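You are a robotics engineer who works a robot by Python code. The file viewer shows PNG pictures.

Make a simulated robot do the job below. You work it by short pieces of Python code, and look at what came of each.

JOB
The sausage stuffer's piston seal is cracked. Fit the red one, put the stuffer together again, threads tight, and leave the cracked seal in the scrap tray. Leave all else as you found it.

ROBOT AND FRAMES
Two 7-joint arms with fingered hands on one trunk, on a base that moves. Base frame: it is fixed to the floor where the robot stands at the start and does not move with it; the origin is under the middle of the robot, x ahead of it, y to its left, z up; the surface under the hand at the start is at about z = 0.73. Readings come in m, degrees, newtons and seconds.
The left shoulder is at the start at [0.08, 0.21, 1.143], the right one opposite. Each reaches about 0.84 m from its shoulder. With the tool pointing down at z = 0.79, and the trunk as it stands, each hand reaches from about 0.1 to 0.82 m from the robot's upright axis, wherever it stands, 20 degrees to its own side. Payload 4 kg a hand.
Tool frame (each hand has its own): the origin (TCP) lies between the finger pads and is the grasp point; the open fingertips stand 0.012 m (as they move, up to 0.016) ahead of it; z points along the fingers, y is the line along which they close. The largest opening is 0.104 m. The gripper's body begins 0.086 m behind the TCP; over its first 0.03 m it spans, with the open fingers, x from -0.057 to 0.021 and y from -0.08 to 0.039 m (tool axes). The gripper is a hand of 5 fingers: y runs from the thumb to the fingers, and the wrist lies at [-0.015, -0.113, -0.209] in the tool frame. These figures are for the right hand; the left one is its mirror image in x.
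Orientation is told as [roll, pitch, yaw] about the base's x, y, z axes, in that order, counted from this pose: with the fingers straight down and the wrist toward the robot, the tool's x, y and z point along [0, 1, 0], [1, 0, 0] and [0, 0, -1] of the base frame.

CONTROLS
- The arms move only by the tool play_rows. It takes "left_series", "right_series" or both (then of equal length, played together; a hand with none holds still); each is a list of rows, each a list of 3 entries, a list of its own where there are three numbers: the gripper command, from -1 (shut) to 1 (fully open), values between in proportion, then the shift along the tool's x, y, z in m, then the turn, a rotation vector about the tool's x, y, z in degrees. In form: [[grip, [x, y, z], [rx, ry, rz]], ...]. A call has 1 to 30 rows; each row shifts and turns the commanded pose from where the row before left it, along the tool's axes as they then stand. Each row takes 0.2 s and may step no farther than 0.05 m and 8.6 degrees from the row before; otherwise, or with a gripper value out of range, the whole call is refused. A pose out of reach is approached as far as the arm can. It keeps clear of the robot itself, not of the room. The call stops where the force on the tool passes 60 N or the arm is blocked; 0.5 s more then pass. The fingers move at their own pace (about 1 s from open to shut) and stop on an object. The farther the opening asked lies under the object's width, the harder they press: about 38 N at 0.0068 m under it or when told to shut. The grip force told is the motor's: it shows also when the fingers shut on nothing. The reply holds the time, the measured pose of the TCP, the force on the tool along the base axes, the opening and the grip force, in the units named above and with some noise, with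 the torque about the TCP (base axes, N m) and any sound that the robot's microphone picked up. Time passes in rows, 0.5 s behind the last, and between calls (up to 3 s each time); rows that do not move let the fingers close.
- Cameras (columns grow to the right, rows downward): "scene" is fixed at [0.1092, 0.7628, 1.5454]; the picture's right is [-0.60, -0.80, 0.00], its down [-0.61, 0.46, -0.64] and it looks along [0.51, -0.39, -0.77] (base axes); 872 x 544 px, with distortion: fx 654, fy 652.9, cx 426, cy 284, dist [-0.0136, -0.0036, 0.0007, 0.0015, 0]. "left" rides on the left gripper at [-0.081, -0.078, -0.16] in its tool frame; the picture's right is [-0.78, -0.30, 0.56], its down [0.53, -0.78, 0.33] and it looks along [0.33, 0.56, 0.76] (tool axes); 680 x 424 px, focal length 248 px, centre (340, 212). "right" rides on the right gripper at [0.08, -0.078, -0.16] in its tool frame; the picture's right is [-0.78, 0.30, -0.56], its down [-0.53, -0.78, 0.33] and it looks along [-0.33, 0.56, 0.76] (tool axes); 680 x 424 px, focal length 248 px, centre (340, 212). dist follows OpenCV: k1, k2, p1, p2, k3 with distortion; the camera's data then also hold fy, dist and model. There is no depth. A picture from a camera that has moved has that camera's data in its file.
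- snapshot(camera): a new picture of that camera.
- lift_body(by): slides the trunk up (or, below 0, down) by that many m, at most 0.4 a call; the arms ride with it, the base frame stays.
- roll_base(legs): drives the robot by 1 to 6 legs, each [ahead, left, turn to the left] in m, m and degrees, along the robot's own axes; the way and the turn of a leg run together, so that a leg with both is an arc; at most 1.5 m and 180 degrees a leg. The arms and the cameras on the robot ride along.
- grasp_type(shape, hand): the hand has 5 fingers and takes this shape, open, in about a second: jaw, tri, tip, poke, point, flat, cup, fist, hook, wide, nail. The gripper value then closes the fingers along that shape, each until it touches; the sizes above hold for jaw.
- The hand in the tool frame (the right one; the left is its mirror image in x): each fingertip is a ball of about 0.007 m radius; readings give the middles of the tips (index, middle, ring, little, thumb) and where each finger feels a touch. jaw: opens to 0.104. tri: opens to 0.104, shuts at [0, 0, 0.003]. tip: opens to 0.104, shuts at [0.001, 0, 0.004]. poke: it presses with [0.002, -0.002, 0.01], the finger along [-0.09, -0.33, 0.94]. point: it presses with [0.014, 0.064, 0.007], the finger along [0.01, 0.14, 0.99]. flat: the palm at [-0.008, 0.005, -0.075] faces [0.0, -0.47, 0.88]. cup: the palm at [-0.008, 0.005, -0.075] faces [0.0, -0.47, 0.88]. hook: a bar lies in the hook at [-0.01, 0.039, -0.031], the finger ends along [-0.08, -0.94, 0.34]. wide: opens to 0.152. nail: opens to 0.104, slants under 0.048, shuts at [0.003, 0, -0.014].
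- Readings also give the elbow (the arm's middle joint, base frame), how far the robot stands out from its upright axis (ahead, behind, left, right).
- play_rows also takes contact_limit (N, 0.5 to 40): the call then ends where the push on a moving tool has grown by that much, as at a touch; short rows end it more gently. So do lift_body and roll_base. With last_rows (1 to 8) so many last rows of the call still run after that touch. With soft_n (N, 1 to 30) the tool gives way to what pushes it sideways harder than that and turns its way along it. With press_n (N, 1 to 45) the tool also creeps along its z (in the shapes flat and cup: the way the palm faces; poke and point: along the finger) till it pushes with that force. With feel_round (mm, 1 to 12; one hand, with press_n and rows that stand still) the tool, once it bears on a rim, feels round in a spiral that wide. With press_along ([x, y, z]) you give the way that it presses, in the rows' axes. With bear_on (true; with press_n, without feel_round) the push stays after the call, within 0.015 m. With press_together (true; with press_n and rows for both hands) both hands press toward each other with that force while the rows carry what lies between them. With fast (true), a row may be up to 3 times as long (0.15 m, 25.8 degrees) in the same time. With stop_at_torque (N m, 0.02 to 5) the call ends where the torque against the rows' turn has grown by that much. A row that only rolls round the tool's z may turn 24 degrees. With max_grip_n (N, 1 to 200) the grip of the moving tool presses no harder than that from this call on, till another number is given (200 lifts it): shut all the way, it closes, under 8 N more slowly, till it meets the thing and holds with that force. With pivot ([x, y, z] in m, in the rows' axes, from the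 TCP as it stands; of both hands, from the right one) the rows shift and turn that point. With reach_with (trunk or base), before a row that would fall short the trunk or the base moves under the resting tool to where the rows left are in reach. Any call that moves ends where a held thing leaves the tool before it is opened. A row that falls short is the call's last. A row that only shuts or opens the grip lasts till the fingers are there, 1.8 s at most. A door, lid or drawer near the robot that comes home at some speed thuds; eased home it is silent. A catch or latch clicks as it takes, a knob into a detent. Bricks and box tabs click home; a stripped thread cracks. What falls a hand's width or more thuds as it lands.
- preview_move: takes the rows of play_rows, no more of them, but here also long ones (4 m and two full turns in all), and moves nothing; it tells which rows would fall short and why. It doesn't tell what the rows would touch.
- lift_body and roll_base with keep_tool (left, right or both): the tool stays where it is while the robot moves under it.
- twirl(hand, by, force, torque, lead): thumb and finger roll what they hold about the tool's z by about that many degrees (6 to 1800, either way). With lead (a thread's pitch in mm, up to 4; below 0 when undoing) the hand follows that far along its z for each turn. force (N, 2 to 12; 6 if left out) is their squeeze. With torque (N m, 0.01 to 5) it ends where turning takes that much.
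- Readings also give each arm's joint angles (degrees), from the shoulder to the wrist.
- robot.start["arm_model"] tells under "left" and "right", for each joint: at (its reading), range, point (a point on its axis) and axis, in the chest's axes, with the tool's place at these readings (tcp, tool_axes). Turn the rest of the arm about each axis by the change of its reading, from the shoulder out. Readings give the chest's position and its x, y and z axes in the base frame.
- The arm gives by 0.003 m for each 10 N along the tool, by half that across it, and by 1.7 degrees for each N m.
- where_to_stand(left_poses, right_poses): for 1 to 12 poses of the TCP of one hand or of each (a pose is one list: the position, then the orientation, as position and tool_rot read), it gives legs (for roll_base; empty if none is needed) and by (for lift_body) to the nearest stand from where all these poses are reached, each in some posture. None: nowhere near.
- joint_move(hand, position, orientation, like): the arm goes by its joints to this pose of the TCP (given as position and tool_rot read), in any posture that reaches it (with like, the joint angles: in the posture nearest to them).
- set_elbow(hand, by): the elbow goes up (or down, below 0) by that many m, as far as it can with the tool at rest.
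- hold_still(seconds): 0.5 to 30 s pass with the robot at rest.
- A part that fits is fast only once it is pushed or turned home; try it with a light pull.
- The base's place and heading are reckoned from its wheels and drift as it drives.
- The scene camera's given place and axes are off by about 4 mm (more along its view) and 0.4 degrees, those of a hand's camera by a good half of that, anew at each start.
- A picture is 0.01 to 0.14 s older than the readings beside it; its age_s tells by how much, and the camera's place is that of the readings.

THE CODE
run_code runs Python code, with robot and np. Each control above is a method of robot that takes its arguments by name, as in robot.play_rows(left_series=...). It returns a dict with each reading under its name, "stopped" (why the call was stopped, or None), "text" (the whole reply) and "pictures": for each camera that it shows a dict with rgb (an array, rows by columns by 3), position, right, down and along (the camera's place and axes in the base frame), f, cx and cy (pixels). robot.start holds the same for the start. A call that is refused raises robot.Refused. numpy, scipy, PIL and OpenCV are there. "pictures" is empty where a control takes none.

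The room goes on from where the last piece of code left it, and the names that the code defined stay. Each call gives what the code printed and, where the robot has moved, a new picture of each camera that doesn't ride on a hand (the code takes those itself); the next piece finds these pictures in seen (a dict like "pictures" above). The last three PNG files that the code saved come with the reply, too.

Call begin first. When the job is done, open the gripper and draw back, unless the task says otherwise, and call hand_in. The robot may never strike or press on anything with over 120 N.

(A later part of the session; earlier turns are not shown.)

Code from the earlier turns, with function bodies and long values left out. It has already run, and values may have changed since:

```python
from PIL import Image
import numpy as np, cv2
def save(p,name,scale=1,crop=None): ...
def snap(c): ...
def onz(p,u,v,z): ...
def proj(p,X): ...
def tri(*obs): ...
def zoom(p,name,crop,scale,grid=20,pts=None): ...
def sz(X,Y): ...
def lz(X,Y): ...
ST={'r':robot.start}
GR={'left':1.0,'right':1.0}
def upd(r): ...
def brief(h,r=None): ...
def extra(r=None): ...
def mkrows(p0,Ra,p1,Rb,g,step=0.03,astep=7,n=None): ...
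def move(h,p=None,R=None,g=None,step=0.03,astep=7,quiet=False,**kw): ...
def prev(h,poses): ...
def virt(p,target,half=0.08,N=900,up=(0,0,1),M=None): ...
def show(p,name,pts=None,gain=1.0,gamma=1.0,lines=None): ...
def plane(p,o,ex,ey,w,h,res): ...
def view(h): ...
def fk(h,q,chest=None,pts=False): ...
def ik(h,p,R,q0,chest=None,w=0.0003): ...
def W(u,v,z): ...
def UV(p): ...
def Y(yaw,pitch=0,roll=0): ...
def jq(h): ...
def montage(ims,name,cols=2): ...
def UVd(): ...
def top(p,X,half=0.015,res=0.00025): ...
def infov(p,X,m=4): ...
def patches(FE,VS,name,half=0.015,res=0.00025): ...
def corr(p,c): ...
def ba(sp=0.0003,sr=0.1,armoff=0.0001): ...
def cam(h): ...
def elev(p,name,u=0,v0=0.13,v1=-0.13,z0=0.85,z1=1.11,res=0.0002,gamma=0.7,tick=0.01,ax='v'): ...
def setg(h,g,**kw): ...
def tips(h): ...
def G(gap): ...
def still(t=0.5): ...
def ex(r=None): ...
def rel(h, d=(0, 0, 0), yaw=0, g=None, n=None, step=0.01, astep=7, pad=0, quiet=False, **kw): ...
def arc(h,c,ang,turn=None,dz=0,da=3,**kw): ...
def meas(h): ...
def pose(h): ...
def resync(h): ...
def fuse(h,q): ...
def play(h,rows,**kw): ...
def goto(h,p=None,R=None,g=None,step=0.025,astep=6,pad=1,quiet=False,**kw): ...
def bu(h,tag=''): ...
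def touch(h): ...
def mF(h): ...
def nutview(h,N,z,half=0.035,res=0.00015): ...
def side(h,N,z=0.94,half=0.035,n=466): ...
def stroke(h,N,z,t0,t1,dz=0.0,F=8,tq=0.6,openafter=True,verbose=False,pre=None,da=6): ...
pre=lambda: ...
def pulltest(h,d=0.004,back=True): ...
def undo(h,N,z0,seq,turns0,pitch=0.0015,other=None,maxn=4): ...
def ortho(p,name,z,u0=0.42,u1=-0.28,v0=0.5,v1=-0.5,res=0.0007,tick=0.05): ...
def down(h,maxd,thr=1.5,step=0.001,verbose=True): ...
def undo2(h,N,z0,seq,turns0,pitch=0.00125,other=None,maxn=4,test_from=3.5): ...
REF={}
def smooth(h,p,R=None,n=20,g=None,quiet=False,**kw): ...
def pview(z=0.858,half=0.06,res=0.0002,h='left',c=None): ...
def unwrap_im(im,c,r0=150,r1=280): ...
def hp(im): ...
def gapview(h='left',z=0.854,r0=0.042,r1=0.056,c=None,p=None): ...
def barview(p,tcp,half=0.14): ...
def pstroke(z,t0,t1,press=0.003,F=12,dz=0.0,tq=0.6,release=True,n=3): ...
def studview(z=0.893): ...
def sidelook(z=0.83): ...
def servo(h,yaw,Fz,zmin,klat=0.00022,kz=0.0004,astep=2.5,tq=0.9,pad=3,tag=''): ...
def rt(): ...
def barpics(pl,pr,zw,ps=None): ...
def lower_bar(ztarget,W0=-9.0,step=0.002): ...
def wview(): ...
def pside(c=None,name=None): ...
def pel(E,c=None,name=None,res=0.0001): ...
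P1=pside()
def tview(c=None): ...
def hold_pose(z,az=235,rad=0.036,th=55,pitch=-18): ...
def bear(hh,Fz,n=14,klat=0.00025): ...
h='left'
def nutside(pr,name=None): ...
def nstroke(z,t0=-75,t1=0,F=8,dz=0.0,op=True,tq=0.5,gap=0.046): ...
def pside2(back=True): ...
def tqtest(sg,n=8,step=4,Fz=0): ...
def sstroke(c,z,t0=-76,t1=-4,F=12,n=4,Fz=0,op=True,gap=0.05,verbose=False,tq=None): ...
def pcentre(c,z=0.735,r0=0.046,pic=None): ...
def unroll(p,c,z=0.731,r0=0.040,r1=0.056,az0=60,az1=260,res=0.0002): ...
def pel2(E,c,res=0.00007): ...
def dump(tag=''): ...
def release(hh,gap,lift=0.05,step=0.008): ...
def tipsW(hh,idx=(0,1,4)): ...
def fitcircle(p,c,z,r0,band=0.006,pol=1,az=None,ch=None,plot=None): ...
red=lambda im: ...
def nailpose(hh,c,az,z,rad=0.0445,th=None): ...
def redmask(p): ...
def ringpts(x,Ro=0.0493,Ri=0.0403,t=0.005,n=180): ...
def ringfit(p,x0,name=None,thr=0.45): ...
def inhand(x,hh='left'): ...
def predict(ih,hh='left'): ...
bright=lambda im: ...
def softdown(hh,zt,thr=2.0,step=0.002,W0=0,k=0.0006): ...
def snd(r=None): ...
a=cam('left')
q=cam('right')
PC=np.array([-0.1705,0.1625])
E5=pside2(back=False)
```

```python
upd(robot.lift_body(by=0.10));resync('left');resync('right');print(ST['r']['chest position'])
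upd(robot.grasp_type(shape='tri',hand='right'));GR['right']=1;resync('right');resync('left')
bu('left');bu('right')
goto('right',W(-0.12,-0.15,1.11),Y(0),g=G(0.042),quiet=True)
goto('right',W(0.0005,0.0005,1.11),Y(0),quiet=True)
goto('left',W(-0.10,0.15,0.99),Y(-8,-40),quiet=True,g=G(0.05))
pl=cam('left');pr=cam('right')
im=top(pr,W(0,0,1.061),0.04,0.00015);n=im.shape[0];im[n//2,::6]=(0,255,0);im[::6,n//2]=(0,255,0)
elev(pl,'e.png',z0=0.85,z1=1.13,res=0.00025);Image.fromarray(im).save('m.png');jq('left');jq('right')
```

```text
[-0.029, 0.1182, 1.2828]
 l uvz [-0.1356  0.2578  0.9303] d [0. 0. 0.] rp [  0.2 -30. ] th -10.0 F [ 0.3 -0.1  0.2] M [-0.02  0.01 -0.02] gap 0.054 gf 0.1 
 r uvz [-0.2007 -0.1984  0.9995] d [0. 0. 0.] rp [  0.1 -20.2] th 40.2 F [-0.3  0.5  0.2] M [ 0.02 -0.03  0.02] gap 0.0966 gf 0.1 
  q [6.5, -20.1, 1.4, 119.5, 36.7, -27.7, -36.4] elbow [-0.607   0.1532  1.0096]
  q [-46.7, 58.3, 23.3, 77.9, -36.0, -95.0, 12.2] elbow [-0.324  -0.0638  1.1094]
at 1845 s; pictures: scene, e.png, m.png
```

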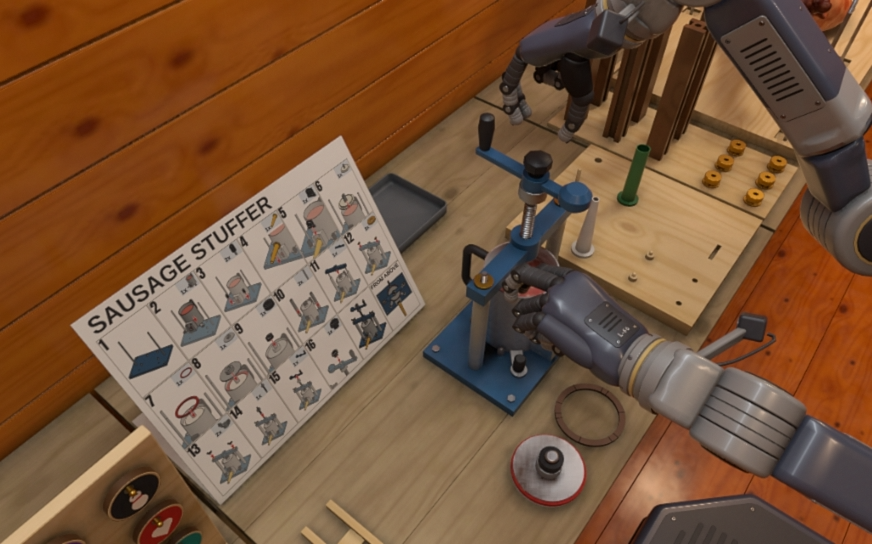

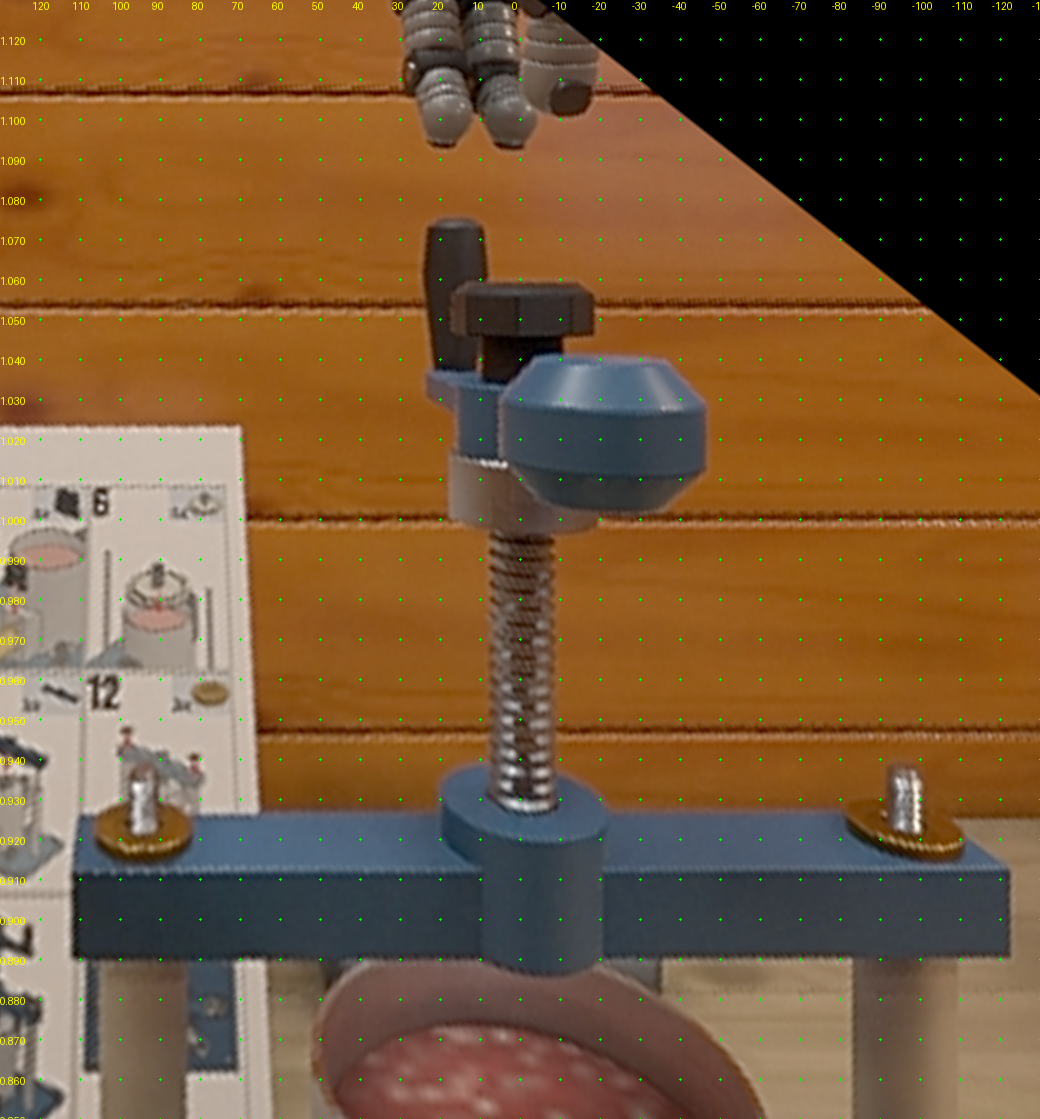

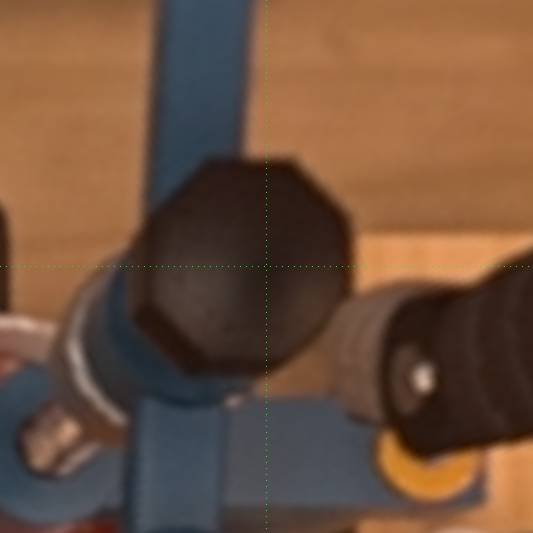

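```python
h='left'
goto(h,W(-0.15,0.17,0.90),Y(-10,-15),quiet=True)
goto(h,W(*PC,0.82),Y(-10),quiet=True)
goto(h,W(*PC,0.79),Y(-10),quiet=True,contact_limit=4)
a=cam('left');cB=fitcircle(a,PC,0.735,0.046,ch=bright,band=0.005,az=np.arange(170,340,3));cR=fitcircle(a,PC,0.731,0.0493,ch=red,band=0.004,az=np.arange(170,340,3))
im1=pcentre(cB,0.735,0.046,pic=a)
if np.linalg.norm(cB-PC)<0.006: PC=cB+np.array([0.0005,-0.0015])
goto(h,W(*PC,0.7598),Y(-10),quiet=True,contact_limit=3)
setg(h,-1,max_grip_n=14);still(1.0);dump()
rel(h,(0,0,0.008),step=0.002,pad=3,quiet=True);dump();print(snd(),ST['r']['left_moment'])
a=cam('left')
montage([im1,virt(a,W(*PC,0.745),half=0.06,N=600)['rgb']],'m.png',2)
```

```text
circle [-0.1697  0.1643] R 0.0464 n 50 / 57
circle [-0.1712  0.1636] R 0.0496 n 50 / 57
 th -10.1 [-0.1694  0.1638  0.7603] F [-0.19 -0.17 -0.35] Mz -0.01 gf 14.1 tips [[-9, 17, 4], [10, 20, 4], [0, -20, 3]] touch [[-5, 14, 3], [7, 15, 4], [-2, -15, 3]] R [-0.1, 0.5, 0.4] 0.0 
 th -10.1 [-0.169   0.1607  0.7697] F [-0.12  0.08 -2.49] Mz 0.01 gf 14.1 tips [[-9, 17, 4], [10, 20, 4], [0, -20, 3]] touch [[-5, 14, 4], [7, 15, 5], [0, -15, 3]] R [-1.6, 0.1, -0.2] -0.02 
 [-0.03, 0.01, 0.01]
at 1856 s; pictures: scene, m.png
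```

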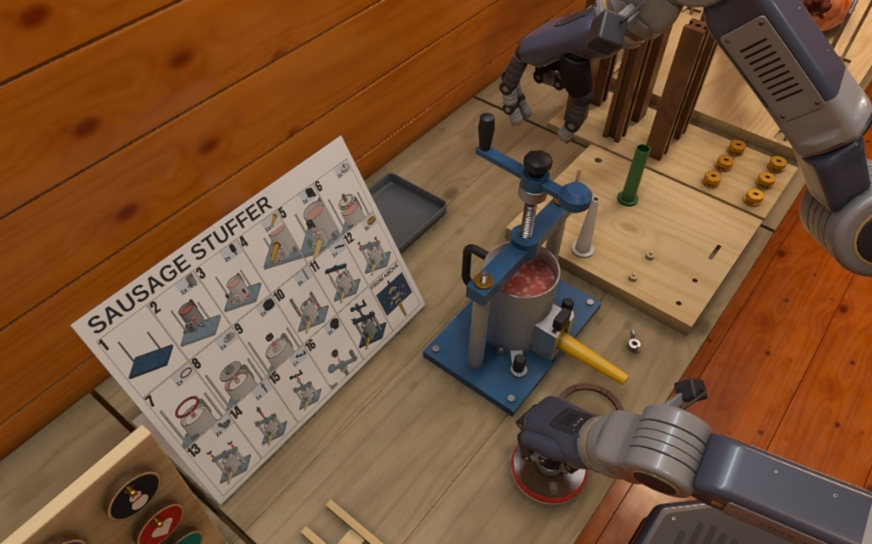

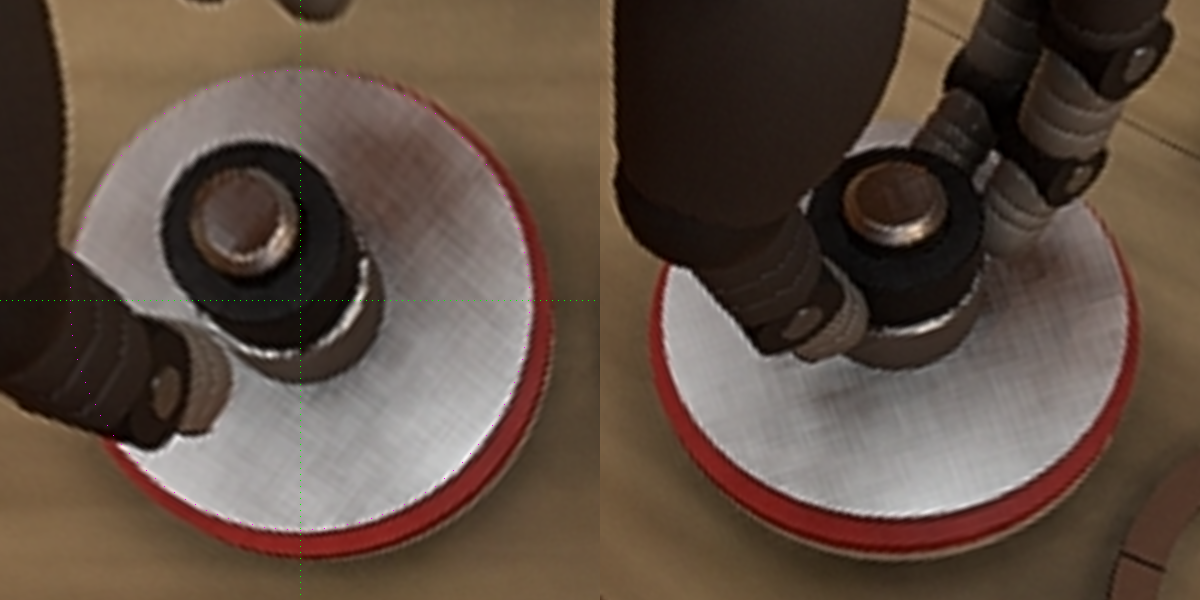

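```python
rel('left',(0,0,-0.0078),step=0.002,pad=2,quiet=True);print(mF('left'))
setg('left',G(0.046));still(0.5);rel('left',(0,0,0.001),n=2,quiet=True)
h='right'
goto(h,W(0.0005,0.0005,1.07),Y(0),quiet=True,contact_limit=4)
goto(h,W(0.0005,0.0005,1.047),Y(0),quiet=True,contact_limit=3)
setg(h,-1,max_grip_n=18);still(1.0);dump()
for i in range(6):
    r=rel(h,(0,0,0.003 if i<3 else 0.005),n=2,pad=2,quiet=True);print(UV(meas(h)[0]),mF(h),r['right_moment'],r['right_finger_gap'],snd(),r['stopped'] or '')
    if mF(h)[2]<-13 or r['stopped']:break
dump()
s=snap('scene');save(s,'s.png',5,(430,90,620,330))
```

```text
[-0.13  0.15 -2.19]
 th 0.2 [0.0009 0.0009 1.0458] F [ 0.16 -1.38 -2.36] Mz -0.03 gf 18.7 tips [[8, 19, 4], [-9, 18, 3], [0, -20, 2]] touch [[8, 17, -2], [-6, 15, 5], [0, -15, -3]] R [0.2, -1.2, -2.2] -0.03 
[0.0014 0.0005 1.0475] [-0.57 -0.44 -4.55] [-0.04, 0.06, 0.01] 0.0225  
[0.0003 0.0001 1.0513] [-0.26 -0.17 -8.99] [-0.02, -0.01, 0.03] 0.0225  
[0.0001 0.0001 1.0559] [-0.44 -0.24 -8.6 ] [-0.03, -0.01, -0.03] 0.0227  
[ 0.001  -0.0001  1.0601] [-0.32 -0.2  -8.72] [-0.02, 0.08, 0.0] 0.0221  
[ 0.0009 -0.0015  1.0656] [-0.38 -0.01 -8.7 ] [-0.03, 0.01, 0.02] 0.022  
[0.0002 0.     1.0697] [-0.78 -0.1  -8.83] [-0.02, 0.0, 0.0] 0.022  
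 th -0.2 [0.0002 0.     1.0697] F [-0.78 -0.1  -8.83] Mz 0.0 gf 18.4 tips [[10, 19, 4], [-10, 17, 3], [1, -18, 2]] touch [[9, 18, -2], [-7, 16, 4], [1, -14, -2]] R [-0.4, 0.0, -8.6] 0.0
at 1873 s; pictures: scene, s.png
```

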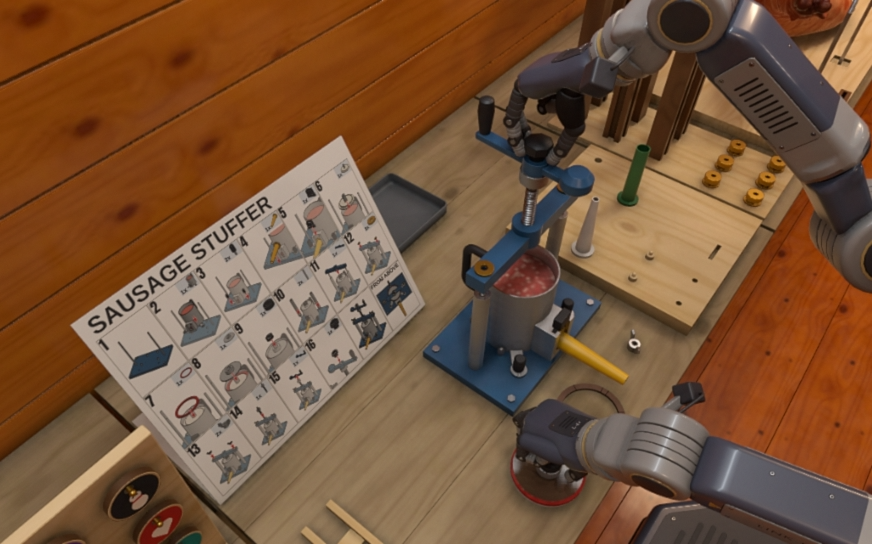

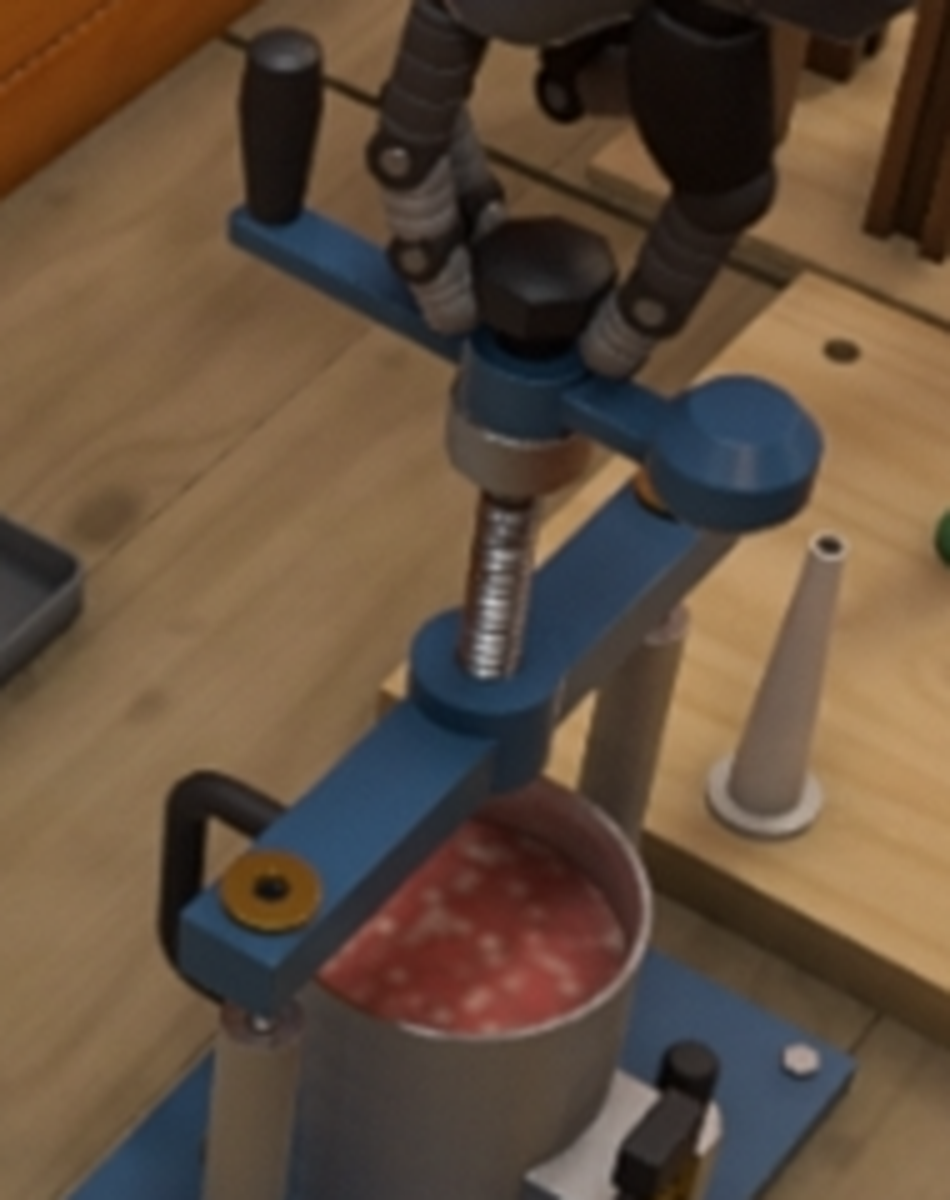

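```python
h='right'
for i in range(2):
    r=rel(h,(0,0,0.011),n=4,pad=2,quiet=True);print(UV(meas(h)[0]),mF(h),r['right_moment'],r['stopped'] or '')
    assert mF(h)[2]>-12 and not r['stopped']
goto(h,W(0.0005,0.0005,1.115),Y(0),step=0.006,quiet=True)
r=smooth(h,W(-0.03,-0.29,1.115),Y(0),n=22,quiet=True);dump();assert not r['stopped']
h='left'
goto(h,W(PC[0],PC[1]-0.0005,0.7598),Y(-10),quiet=True)
setg(h,-1,max_grip_n=14);still(0.8);dump()
r=rel(h,(0,0,0.008),step=0.003,pad=2,quiet=True);dump();assert mF(h)[2]<-1.8
r=smooth(h,W(-0.16,0.14,0.935),Y(-10),n=10,quiet=True);assert not r['stopped']
r=smooth(h,W(-0.11,0.02,0.935),Y(-10),n=8,quiet=True);assert not r['stopped']
r=smooth(h,W(-0.001,-0.001,0.935),Y(-10),n=8,quiet=True);assert not r['stopped']
a0=cam('left')
r=goto(h,W(-0.001,-0.001,0.912),Y(-10),step=0.008,quiet=True,pad=2);dump()
a=cam('left');q=cam('right');s=snap('scene')
zp=meas(h)[0][2]-0.7603+0.735
cP=fitcircle(a,(0,0),zp,0.046,ch=bright,band=0.005,az=np.arange(170,340,3));cR=fitcircle(a,(0,0),zp-0.004,0.0493,ch=red,band=0.004,az=np.arange(170,340,3))
montage([pcentre(cR,zp-0.004,0.0493,pic=a),pcentre((0,0),0.864,0.0505,pic=a),pcentre((0,0),0.864,0.0505,pic=a0),virt(q,W(0,0,0.875),half=0.07,N=600)['rgb'],virt(s,W(0,0,0.875),half=0.07,N=600)['rgb'],virt(a,W(0,0,0.875),half=0.07,N=600)['rgb']],'m.png',3)
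```

```text
[ 0.0008 -0.      1.0819] [ 0.15 -0.04 -9.23] [-0.01, -0.02, 0.04] 
[-0.0008  0.002   1.0921] [ 0.06 -0.09 -8.85] [0.0, -0.01, 0.01] 
 th 0.2 [-0.0305 -0.2899  1.1135] F  Mz 0.01 gf 17.3 tips [[10, 18, 4], [-10, 16, 4], [0, -18, 4]] touch [[8, 17, -1], [-7, 15, 5], [1, -14, -2]] R [0.2, -0.6, -8.9] 0.01 
 th -10.1 [-0.1696  0.1618  0.7607] F [-0.28 -0.44 -0.02] Mz -0.02 gf 10.0 tips [[-9, 16, 3], [10, 20, 4], [0, -23, 2]] touch [[-5, 12, 3], [7, 16, 6], [-1, -17, 3]] R [-0.3, 0.1, -8.8] -0.01 
 th -10.1 [-0.1692  0.1632  0.767 ] F [-0.16 -0.07 -2.29] Mz 0.02 gf 14.2 tips [[-9, 16, 3], [9, 19, 6], [-1, -21, 3]] touch [[-5, 14, 4], [8, 15, 5], [-1, -16, 4]] R [0.8, -0.1, -8.2] 0.03 
 th -10.1 [-0.001  -0.0001  0.9109] F [ 0.08 -0.01 -2.64] Mz -0.03 gf 13.5 tips [[-10, 15, 4], [9, 19, 6], [1, -21, 3]] touch [[-4, 12, 4], [8, 14, 5], [1, -16, 3]] R [-0.2, 0.6, -9.3] 0.0 
circle [0.0008 0.0036] R 0.0473 n 53 / 57
circle [-0.0013  0.0026] R 0.0506 n 51 / 57
at 1894 s; pictures: scene, m.png
```

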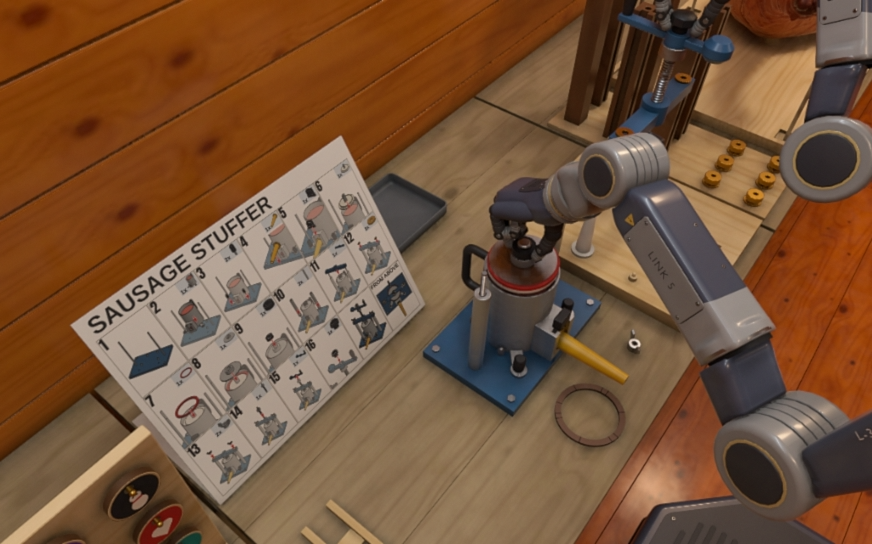

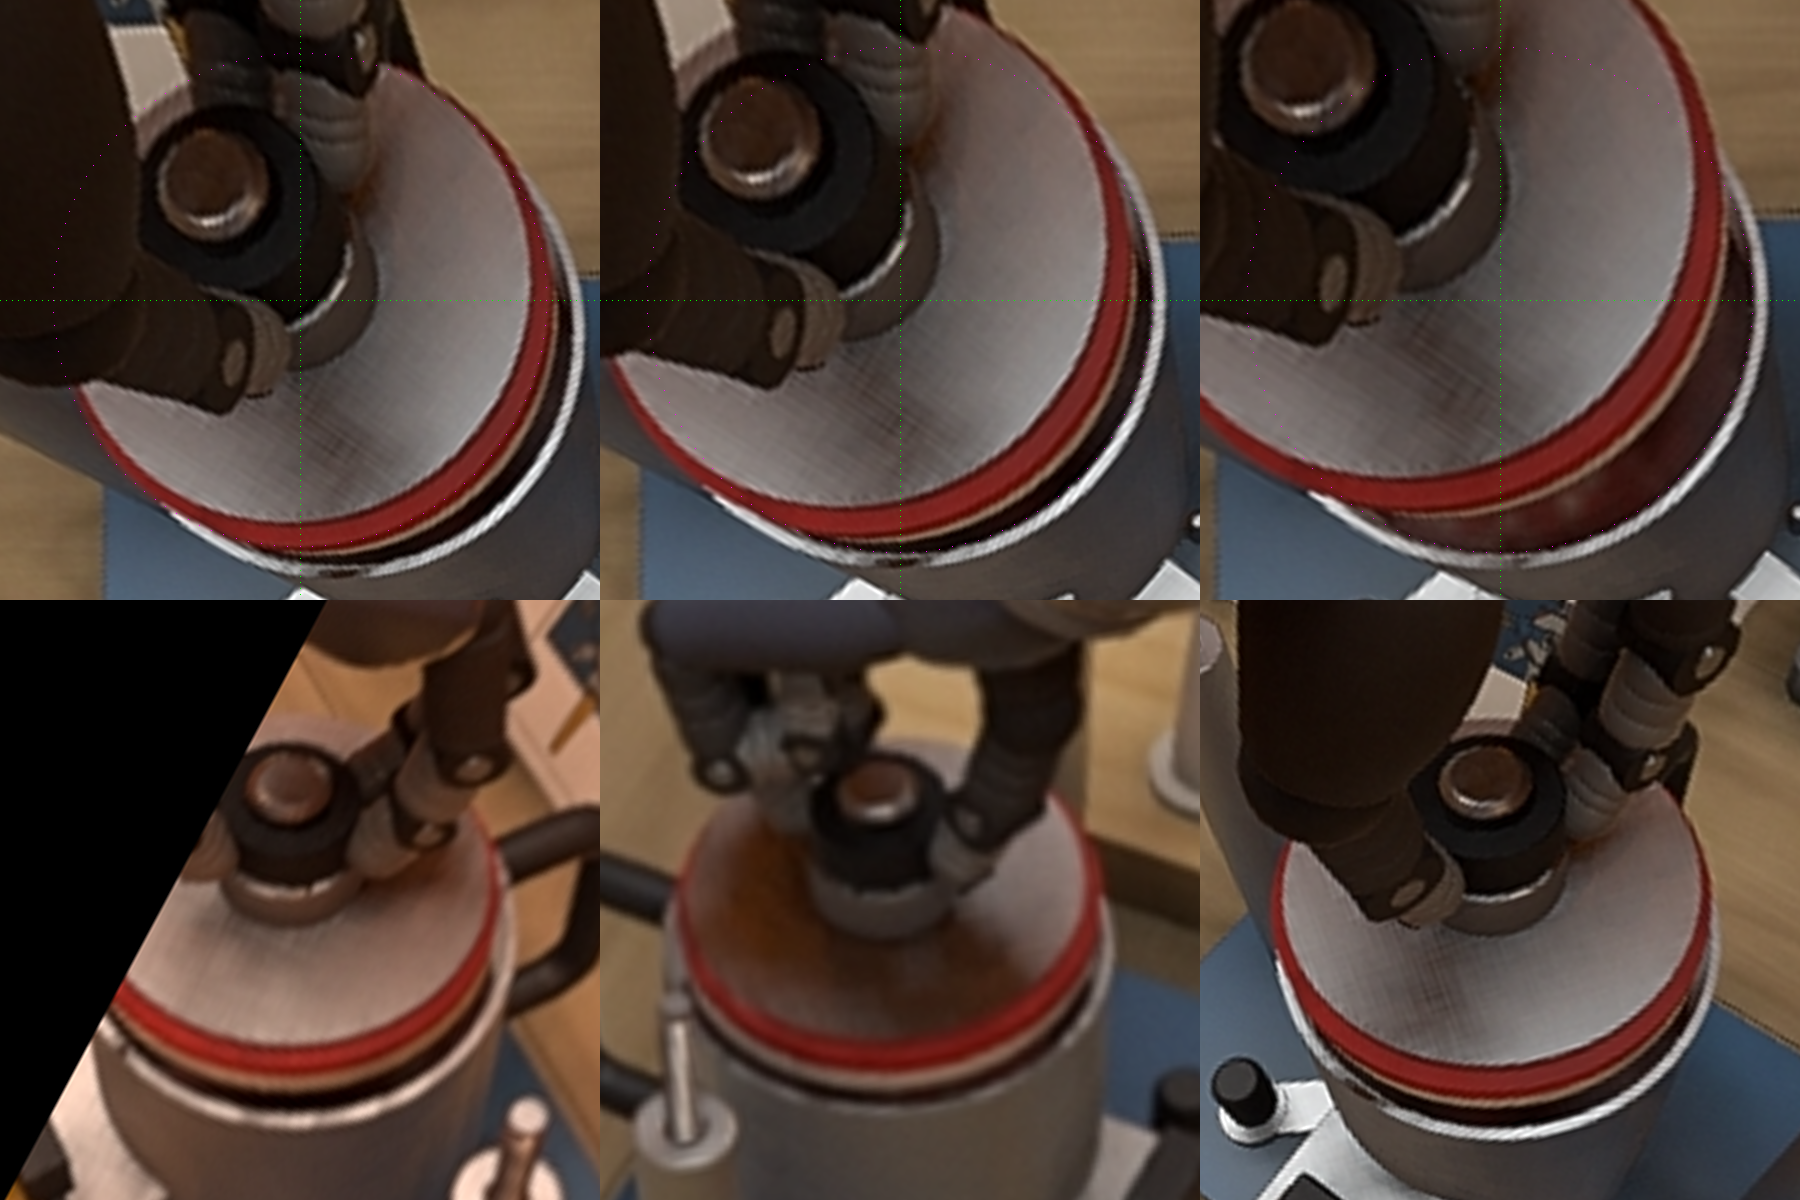

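```python
rel(h,(0.0006,-0.0015,-0.003),n=2,pad=2,quiet=True)
ok=softdown(h,0.893,W0=-2.5,thr=1.3,step=0.002)
dump()
a=cam('left');q=cam('right');s=snap('scene')
montage([virt(q,W(0,0,0.87),half=0.07,N=600)['rgb'],virt(s,W(0,0,0.87),half=0.07,N=600)['rgb'],virt(a,W(0,0,0.87),half=0.07,N=600)['rgb']],'m.png',3)
```

```text
[-0.0003 -0.0022  0.9071] [ 0.06  0.14 -2.52]
   [-0.0004 -0.0021  0.9049] [-0.19  0.25 -2.4 ]
   [-0.0004 -0.002   0.9029] [-0.04 -0.04 -2.54]
   [-0.0004 -0.0021  0.9009] [-0.21 -0.24 -2.86]
   [-0.0005 -0.0021  0.8988] [-0.21 -0.28 -2.34]
   [-0.0005 -0.0021  0.8968] [-0.14 -0.23 -2.43]
   [-0.0004 -0.002   0.8948] [ 0.18  0.21 -2.59]
   [-0.0004 -0.002   0.8928] [-0.11 -0.04 -2.52]
 th -10.1 [-0.0004 -0.0019  0.8908] F [-0.11 -0.04 -2.52] Mz 0.0 gf 14.0 tips [[-10, 15, 4], [9, 19, 6], [1, -21, 3]] touch [[-5, 13, 4], [9, 15, 5], [0, -16, 3]] R [-0.2, 0.8, -9.0] 0.06
at 1904 s; pictures: scene, m.png
```

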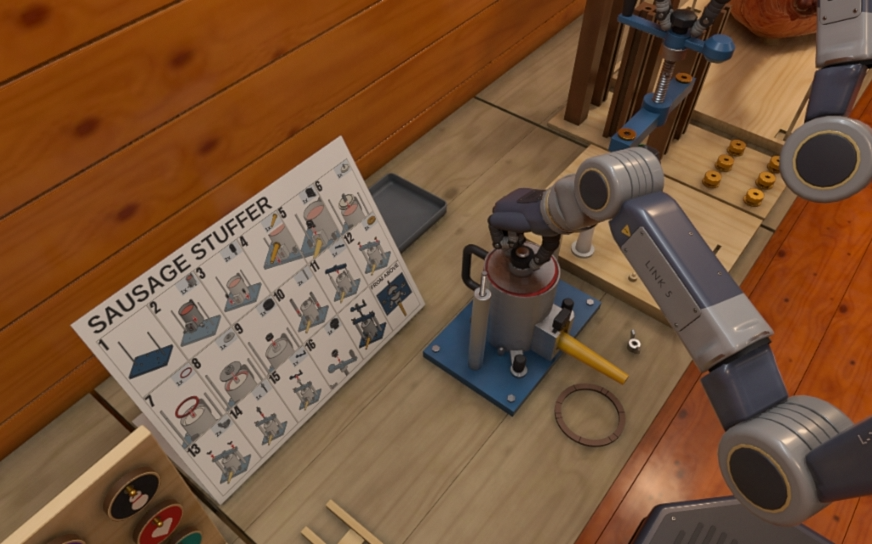

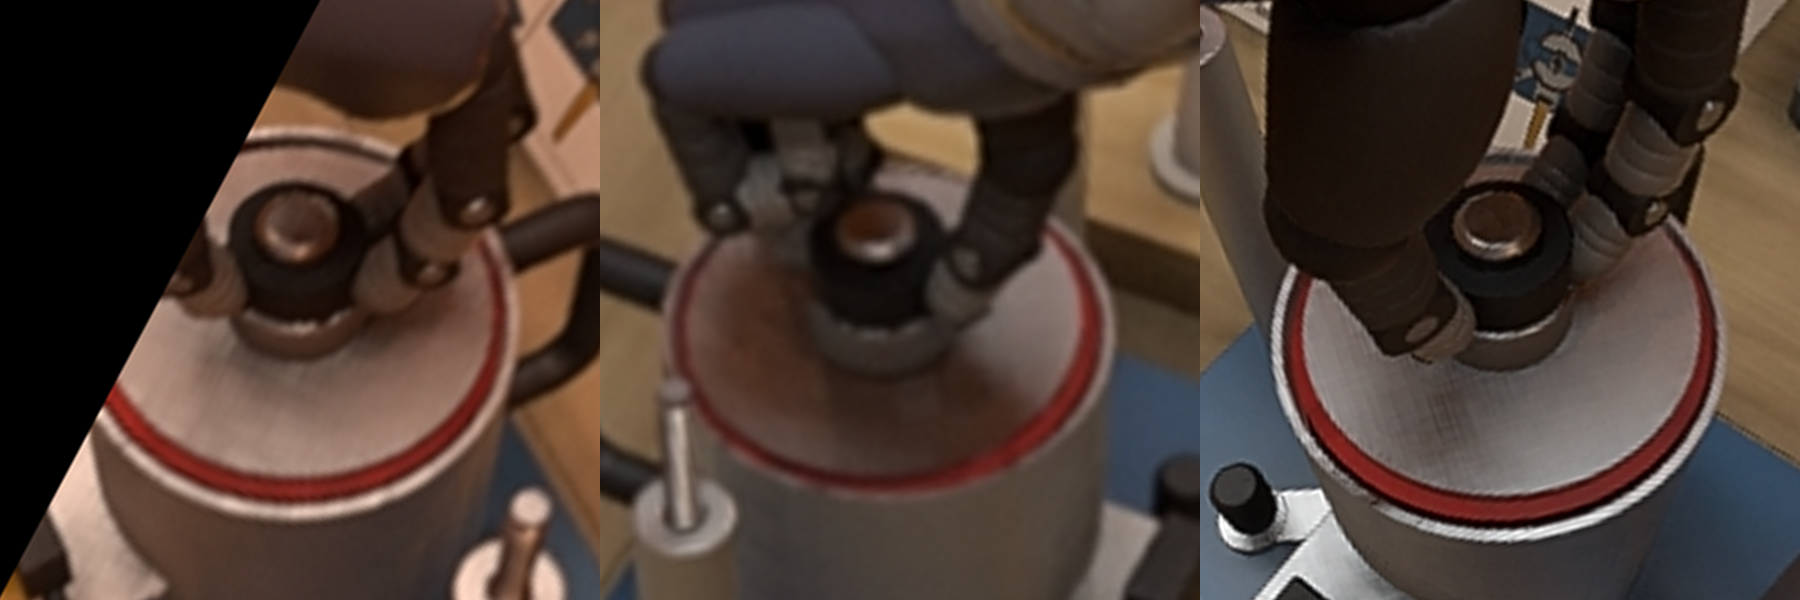

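```python
ok=softdown(h,0.878,W0=0,thr=1.5,step=0.0015);dump();print(snd())
release(h,0.05,0.075,step=0.015)
a=cam('left');imA=pcentre((0,0),0.858,0.046,pic=a)
goto(h,W(-0.07,0.10,0.99),Y(-8,-20),quiet=True,astep=8)
goto(h,W(-0.10,0.15,0.99),Y(-8,-40),quiet=True,astep=8)
h='right'
r=smooth(h,W(0.0005,0.0003,1.115),Y(0),n=22,quiet=True)
r=goto(h,W(0.0005,0.0003,1.097),Y(0),step=0.006,quiet=True,pad=3);dump()
pl=cam('left');pr=cam('right');barpics(pl,pr,0.926+0.051);Image.fromarray(imA).save('m.png')
```

```text
[-0.0005 -0.0019  0.8912] [ 0.19  0.02 -2.  ]
   [-0.0003 -0.0019  0.8897] [-0.02 -0.   -2.59]
   [-0.0004 -0.0019  0.8882] [-0.09  0.   -2.55]
   [-0.0004 -0.0018  0.8867] [ 0.24  0.21 -2.41]
   [-0.0005 -0.0018  0.8852] [ 0.2  -0.05 -2.21]
   [-0.0006 -0.0018  0.8839] [ 0.04 -0.28 -1.67]
   [-0.0006 -0.0018  0.8824] [-0.18 -0.44 -0.86]
   [-0.0006 -0.0018  0.881 ] [ 0.25 -0.53  1.05]
   [-0.0006 -0.0022  0.8795] [-0.79 -1.21  3.65]
 th -9.8 [ 0.     -0.0035  0.8814] F [-0.79 -1.21  3.65] Mz 0.03 gf 14.6 tips [[-8, 15, 3], [8, 18, 4], [0, -21, 2]] touch [[-5, 12, 4], [10, 14, 4], [-1, -16, 3]] R [-0.3, -0.5, -8.4] -0.01 

 th 0.2 [0.0023 0.0013 1.0949] F [ 0.26  0.12 -8.96] Mz 0.04 gf 17.8 tips [[8, 17, 5], [-9, 16, 3], [0, -15, 2]] touch [[9, 17, -2], [-6, 14, 8], [1, -15, -2]] R [0.2, -0.4, -9.4] 0.04
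at 1928 s; pictures: scene, a.png, m.png
```

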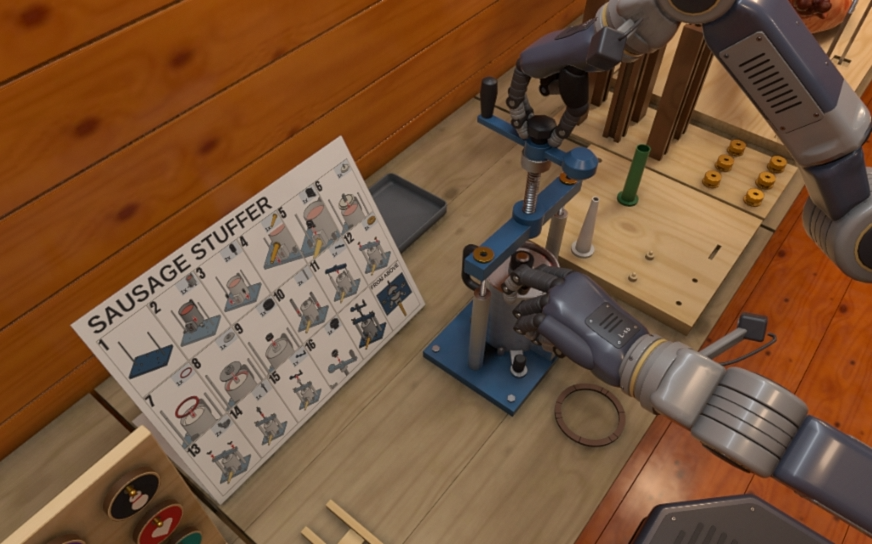

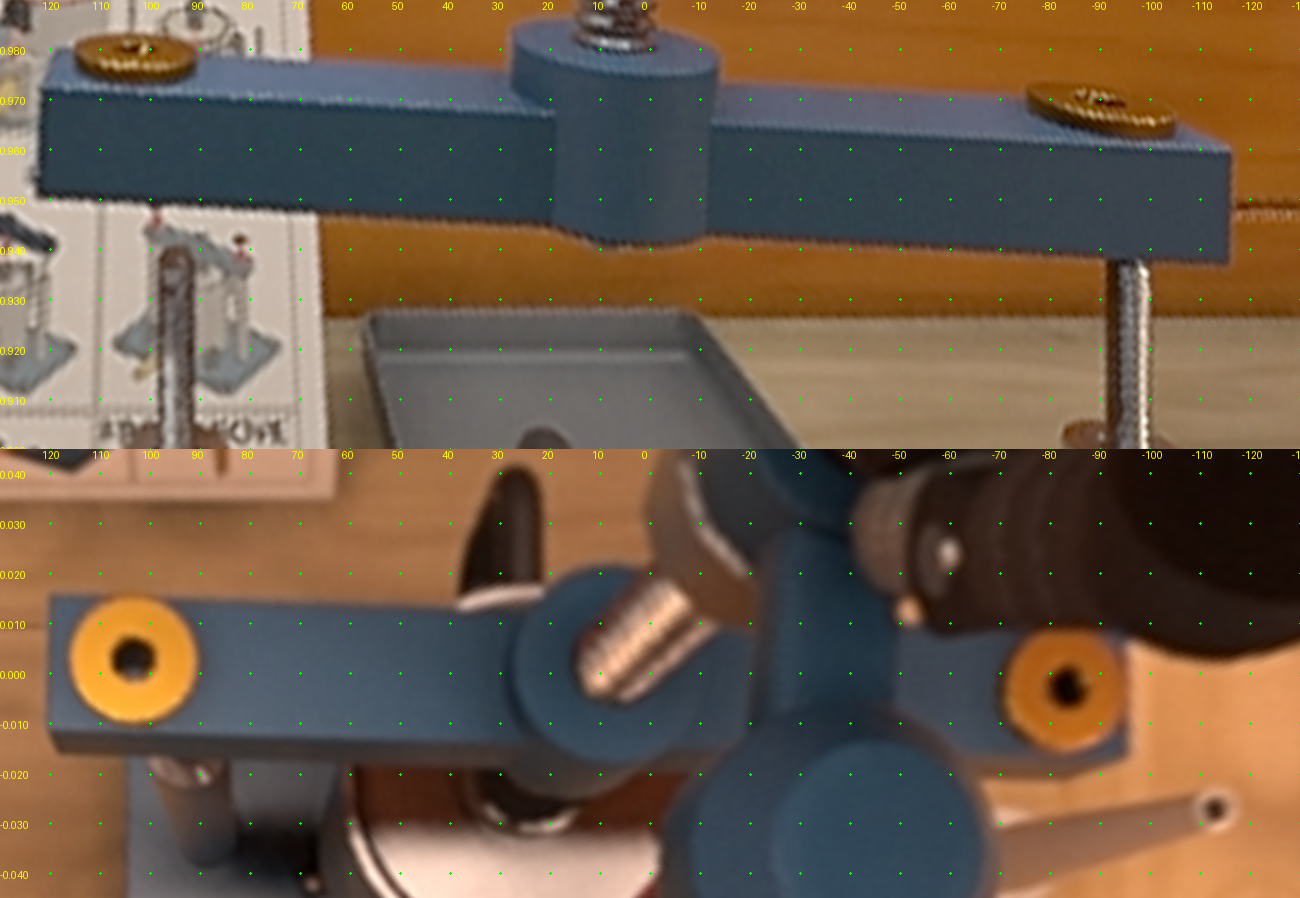

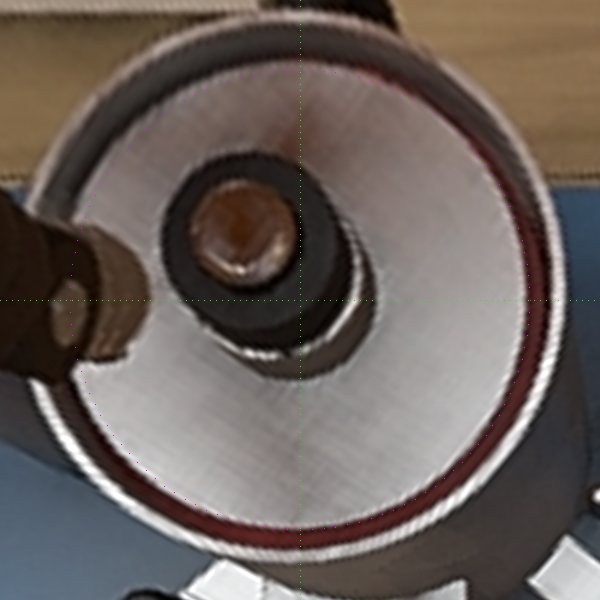

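```python
r=goto(h,W(0.0005,0.0003,1.097),Y(0,0,-3.1),astep=1.0,quiet=True,pad=3);dump()
pl=cam('left');pr=cam('right');barpics(pl,pr,0.926+0.051)
print(REF.keys(),[type(x) for x in REF['in']])
Image.fromarray(ortho(REF['in'][2],None,0.926+0.018,u0=0.045,u1=-0.045,v0=0.13,v1=-0.13,res=0.0002,tick=0.01)).save('b.png') if False else None
for k in REF: print(k,[ (UV(np.array(x['position'])) if isinstance(x,dict) and 'position' in x else x) for x in REF[k]])
```

```text
th 0.2 [0.0007 0.0004 1.0936] F [-0.02 -0.16 -8.9 ] Mz 0.02 gf 18.1 tips [[8, 17, 5], [-10, 15, 2], [0, -16, 3]] touch [[8, 16, -2], [-7, 14, 6], [1, -15, -2]] R [1.0, -0.2, -9.8] 0.02 
dict_keys(['in', 'out', 'aside']) [<class 'tuple'>, <class 'dict'>, <class 'dict'>, <class 'dict'>]
in [(array([0.5101, 0.2937, 1.0819]), array([[-0.2398,  0.9708, -0.0001],
       [ 0.9708,  0.2398, -0.0001],
       [-0.    , -0.0001, -1.    ]])), array([-0.2725,  0.0928,  1.0619]), array([-0.0725,  0.0818,  1.2416]), array([-0.2764,  0.5518,  1.5454])]
out [(array([0.51  , 0.2937, 1.0984]), array([[-0.2401,  0.9707, -0.    ],
       [ 0.9707,  0.2401, -0.    ],
       [-0.    , -0.    , -1.    ]])), array([-0.2725,  0.0928,  1.0619]), array([-0.0725,  0.079 ,  1.2571]), array([-0.2764,  0.5518,  1.5454])]
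aside [(array([0.5499, 0.0042, 1.1152]), array([[-0.2402,  0.9707, -0.0001],
       [ 0.9707,  0.2402,  0.0005],
       [ 0.0005, -0.    , -1.    ]])), array([-0.1044, -0.2114,  1.2725])]
at 1929 s; pictures: scene, a.png
```

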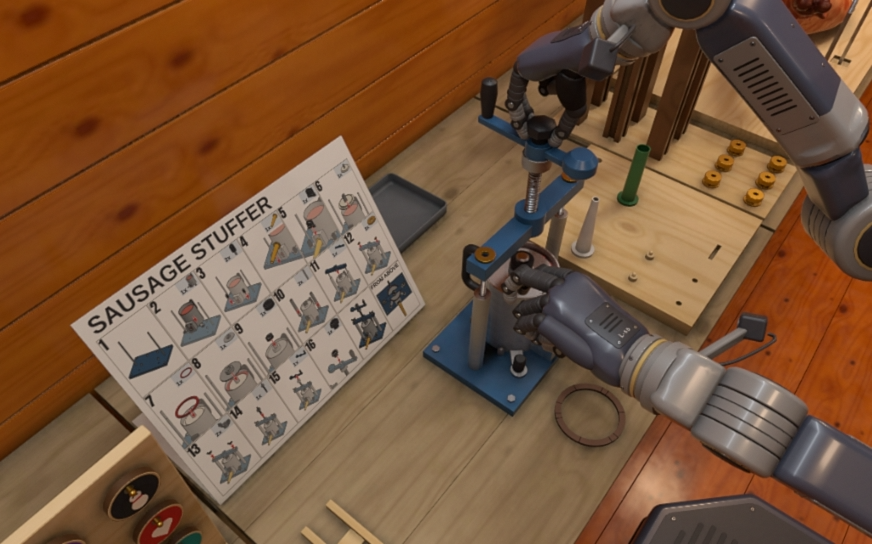

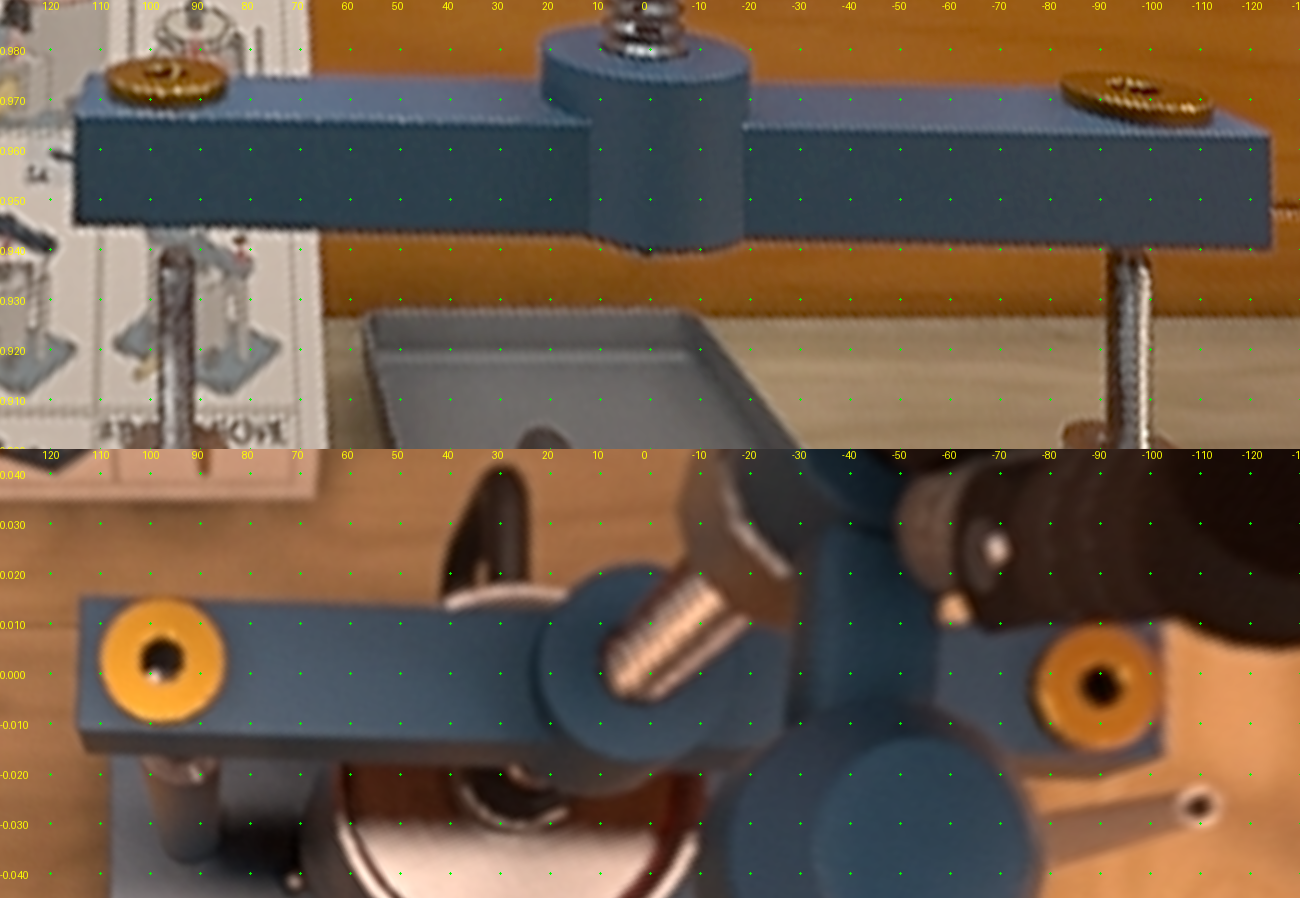

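```python
barpics(REF['in'][1],REF['in'][2],0.926+0.0355)
```

```text
at 1929 s; pictures: a.png
```

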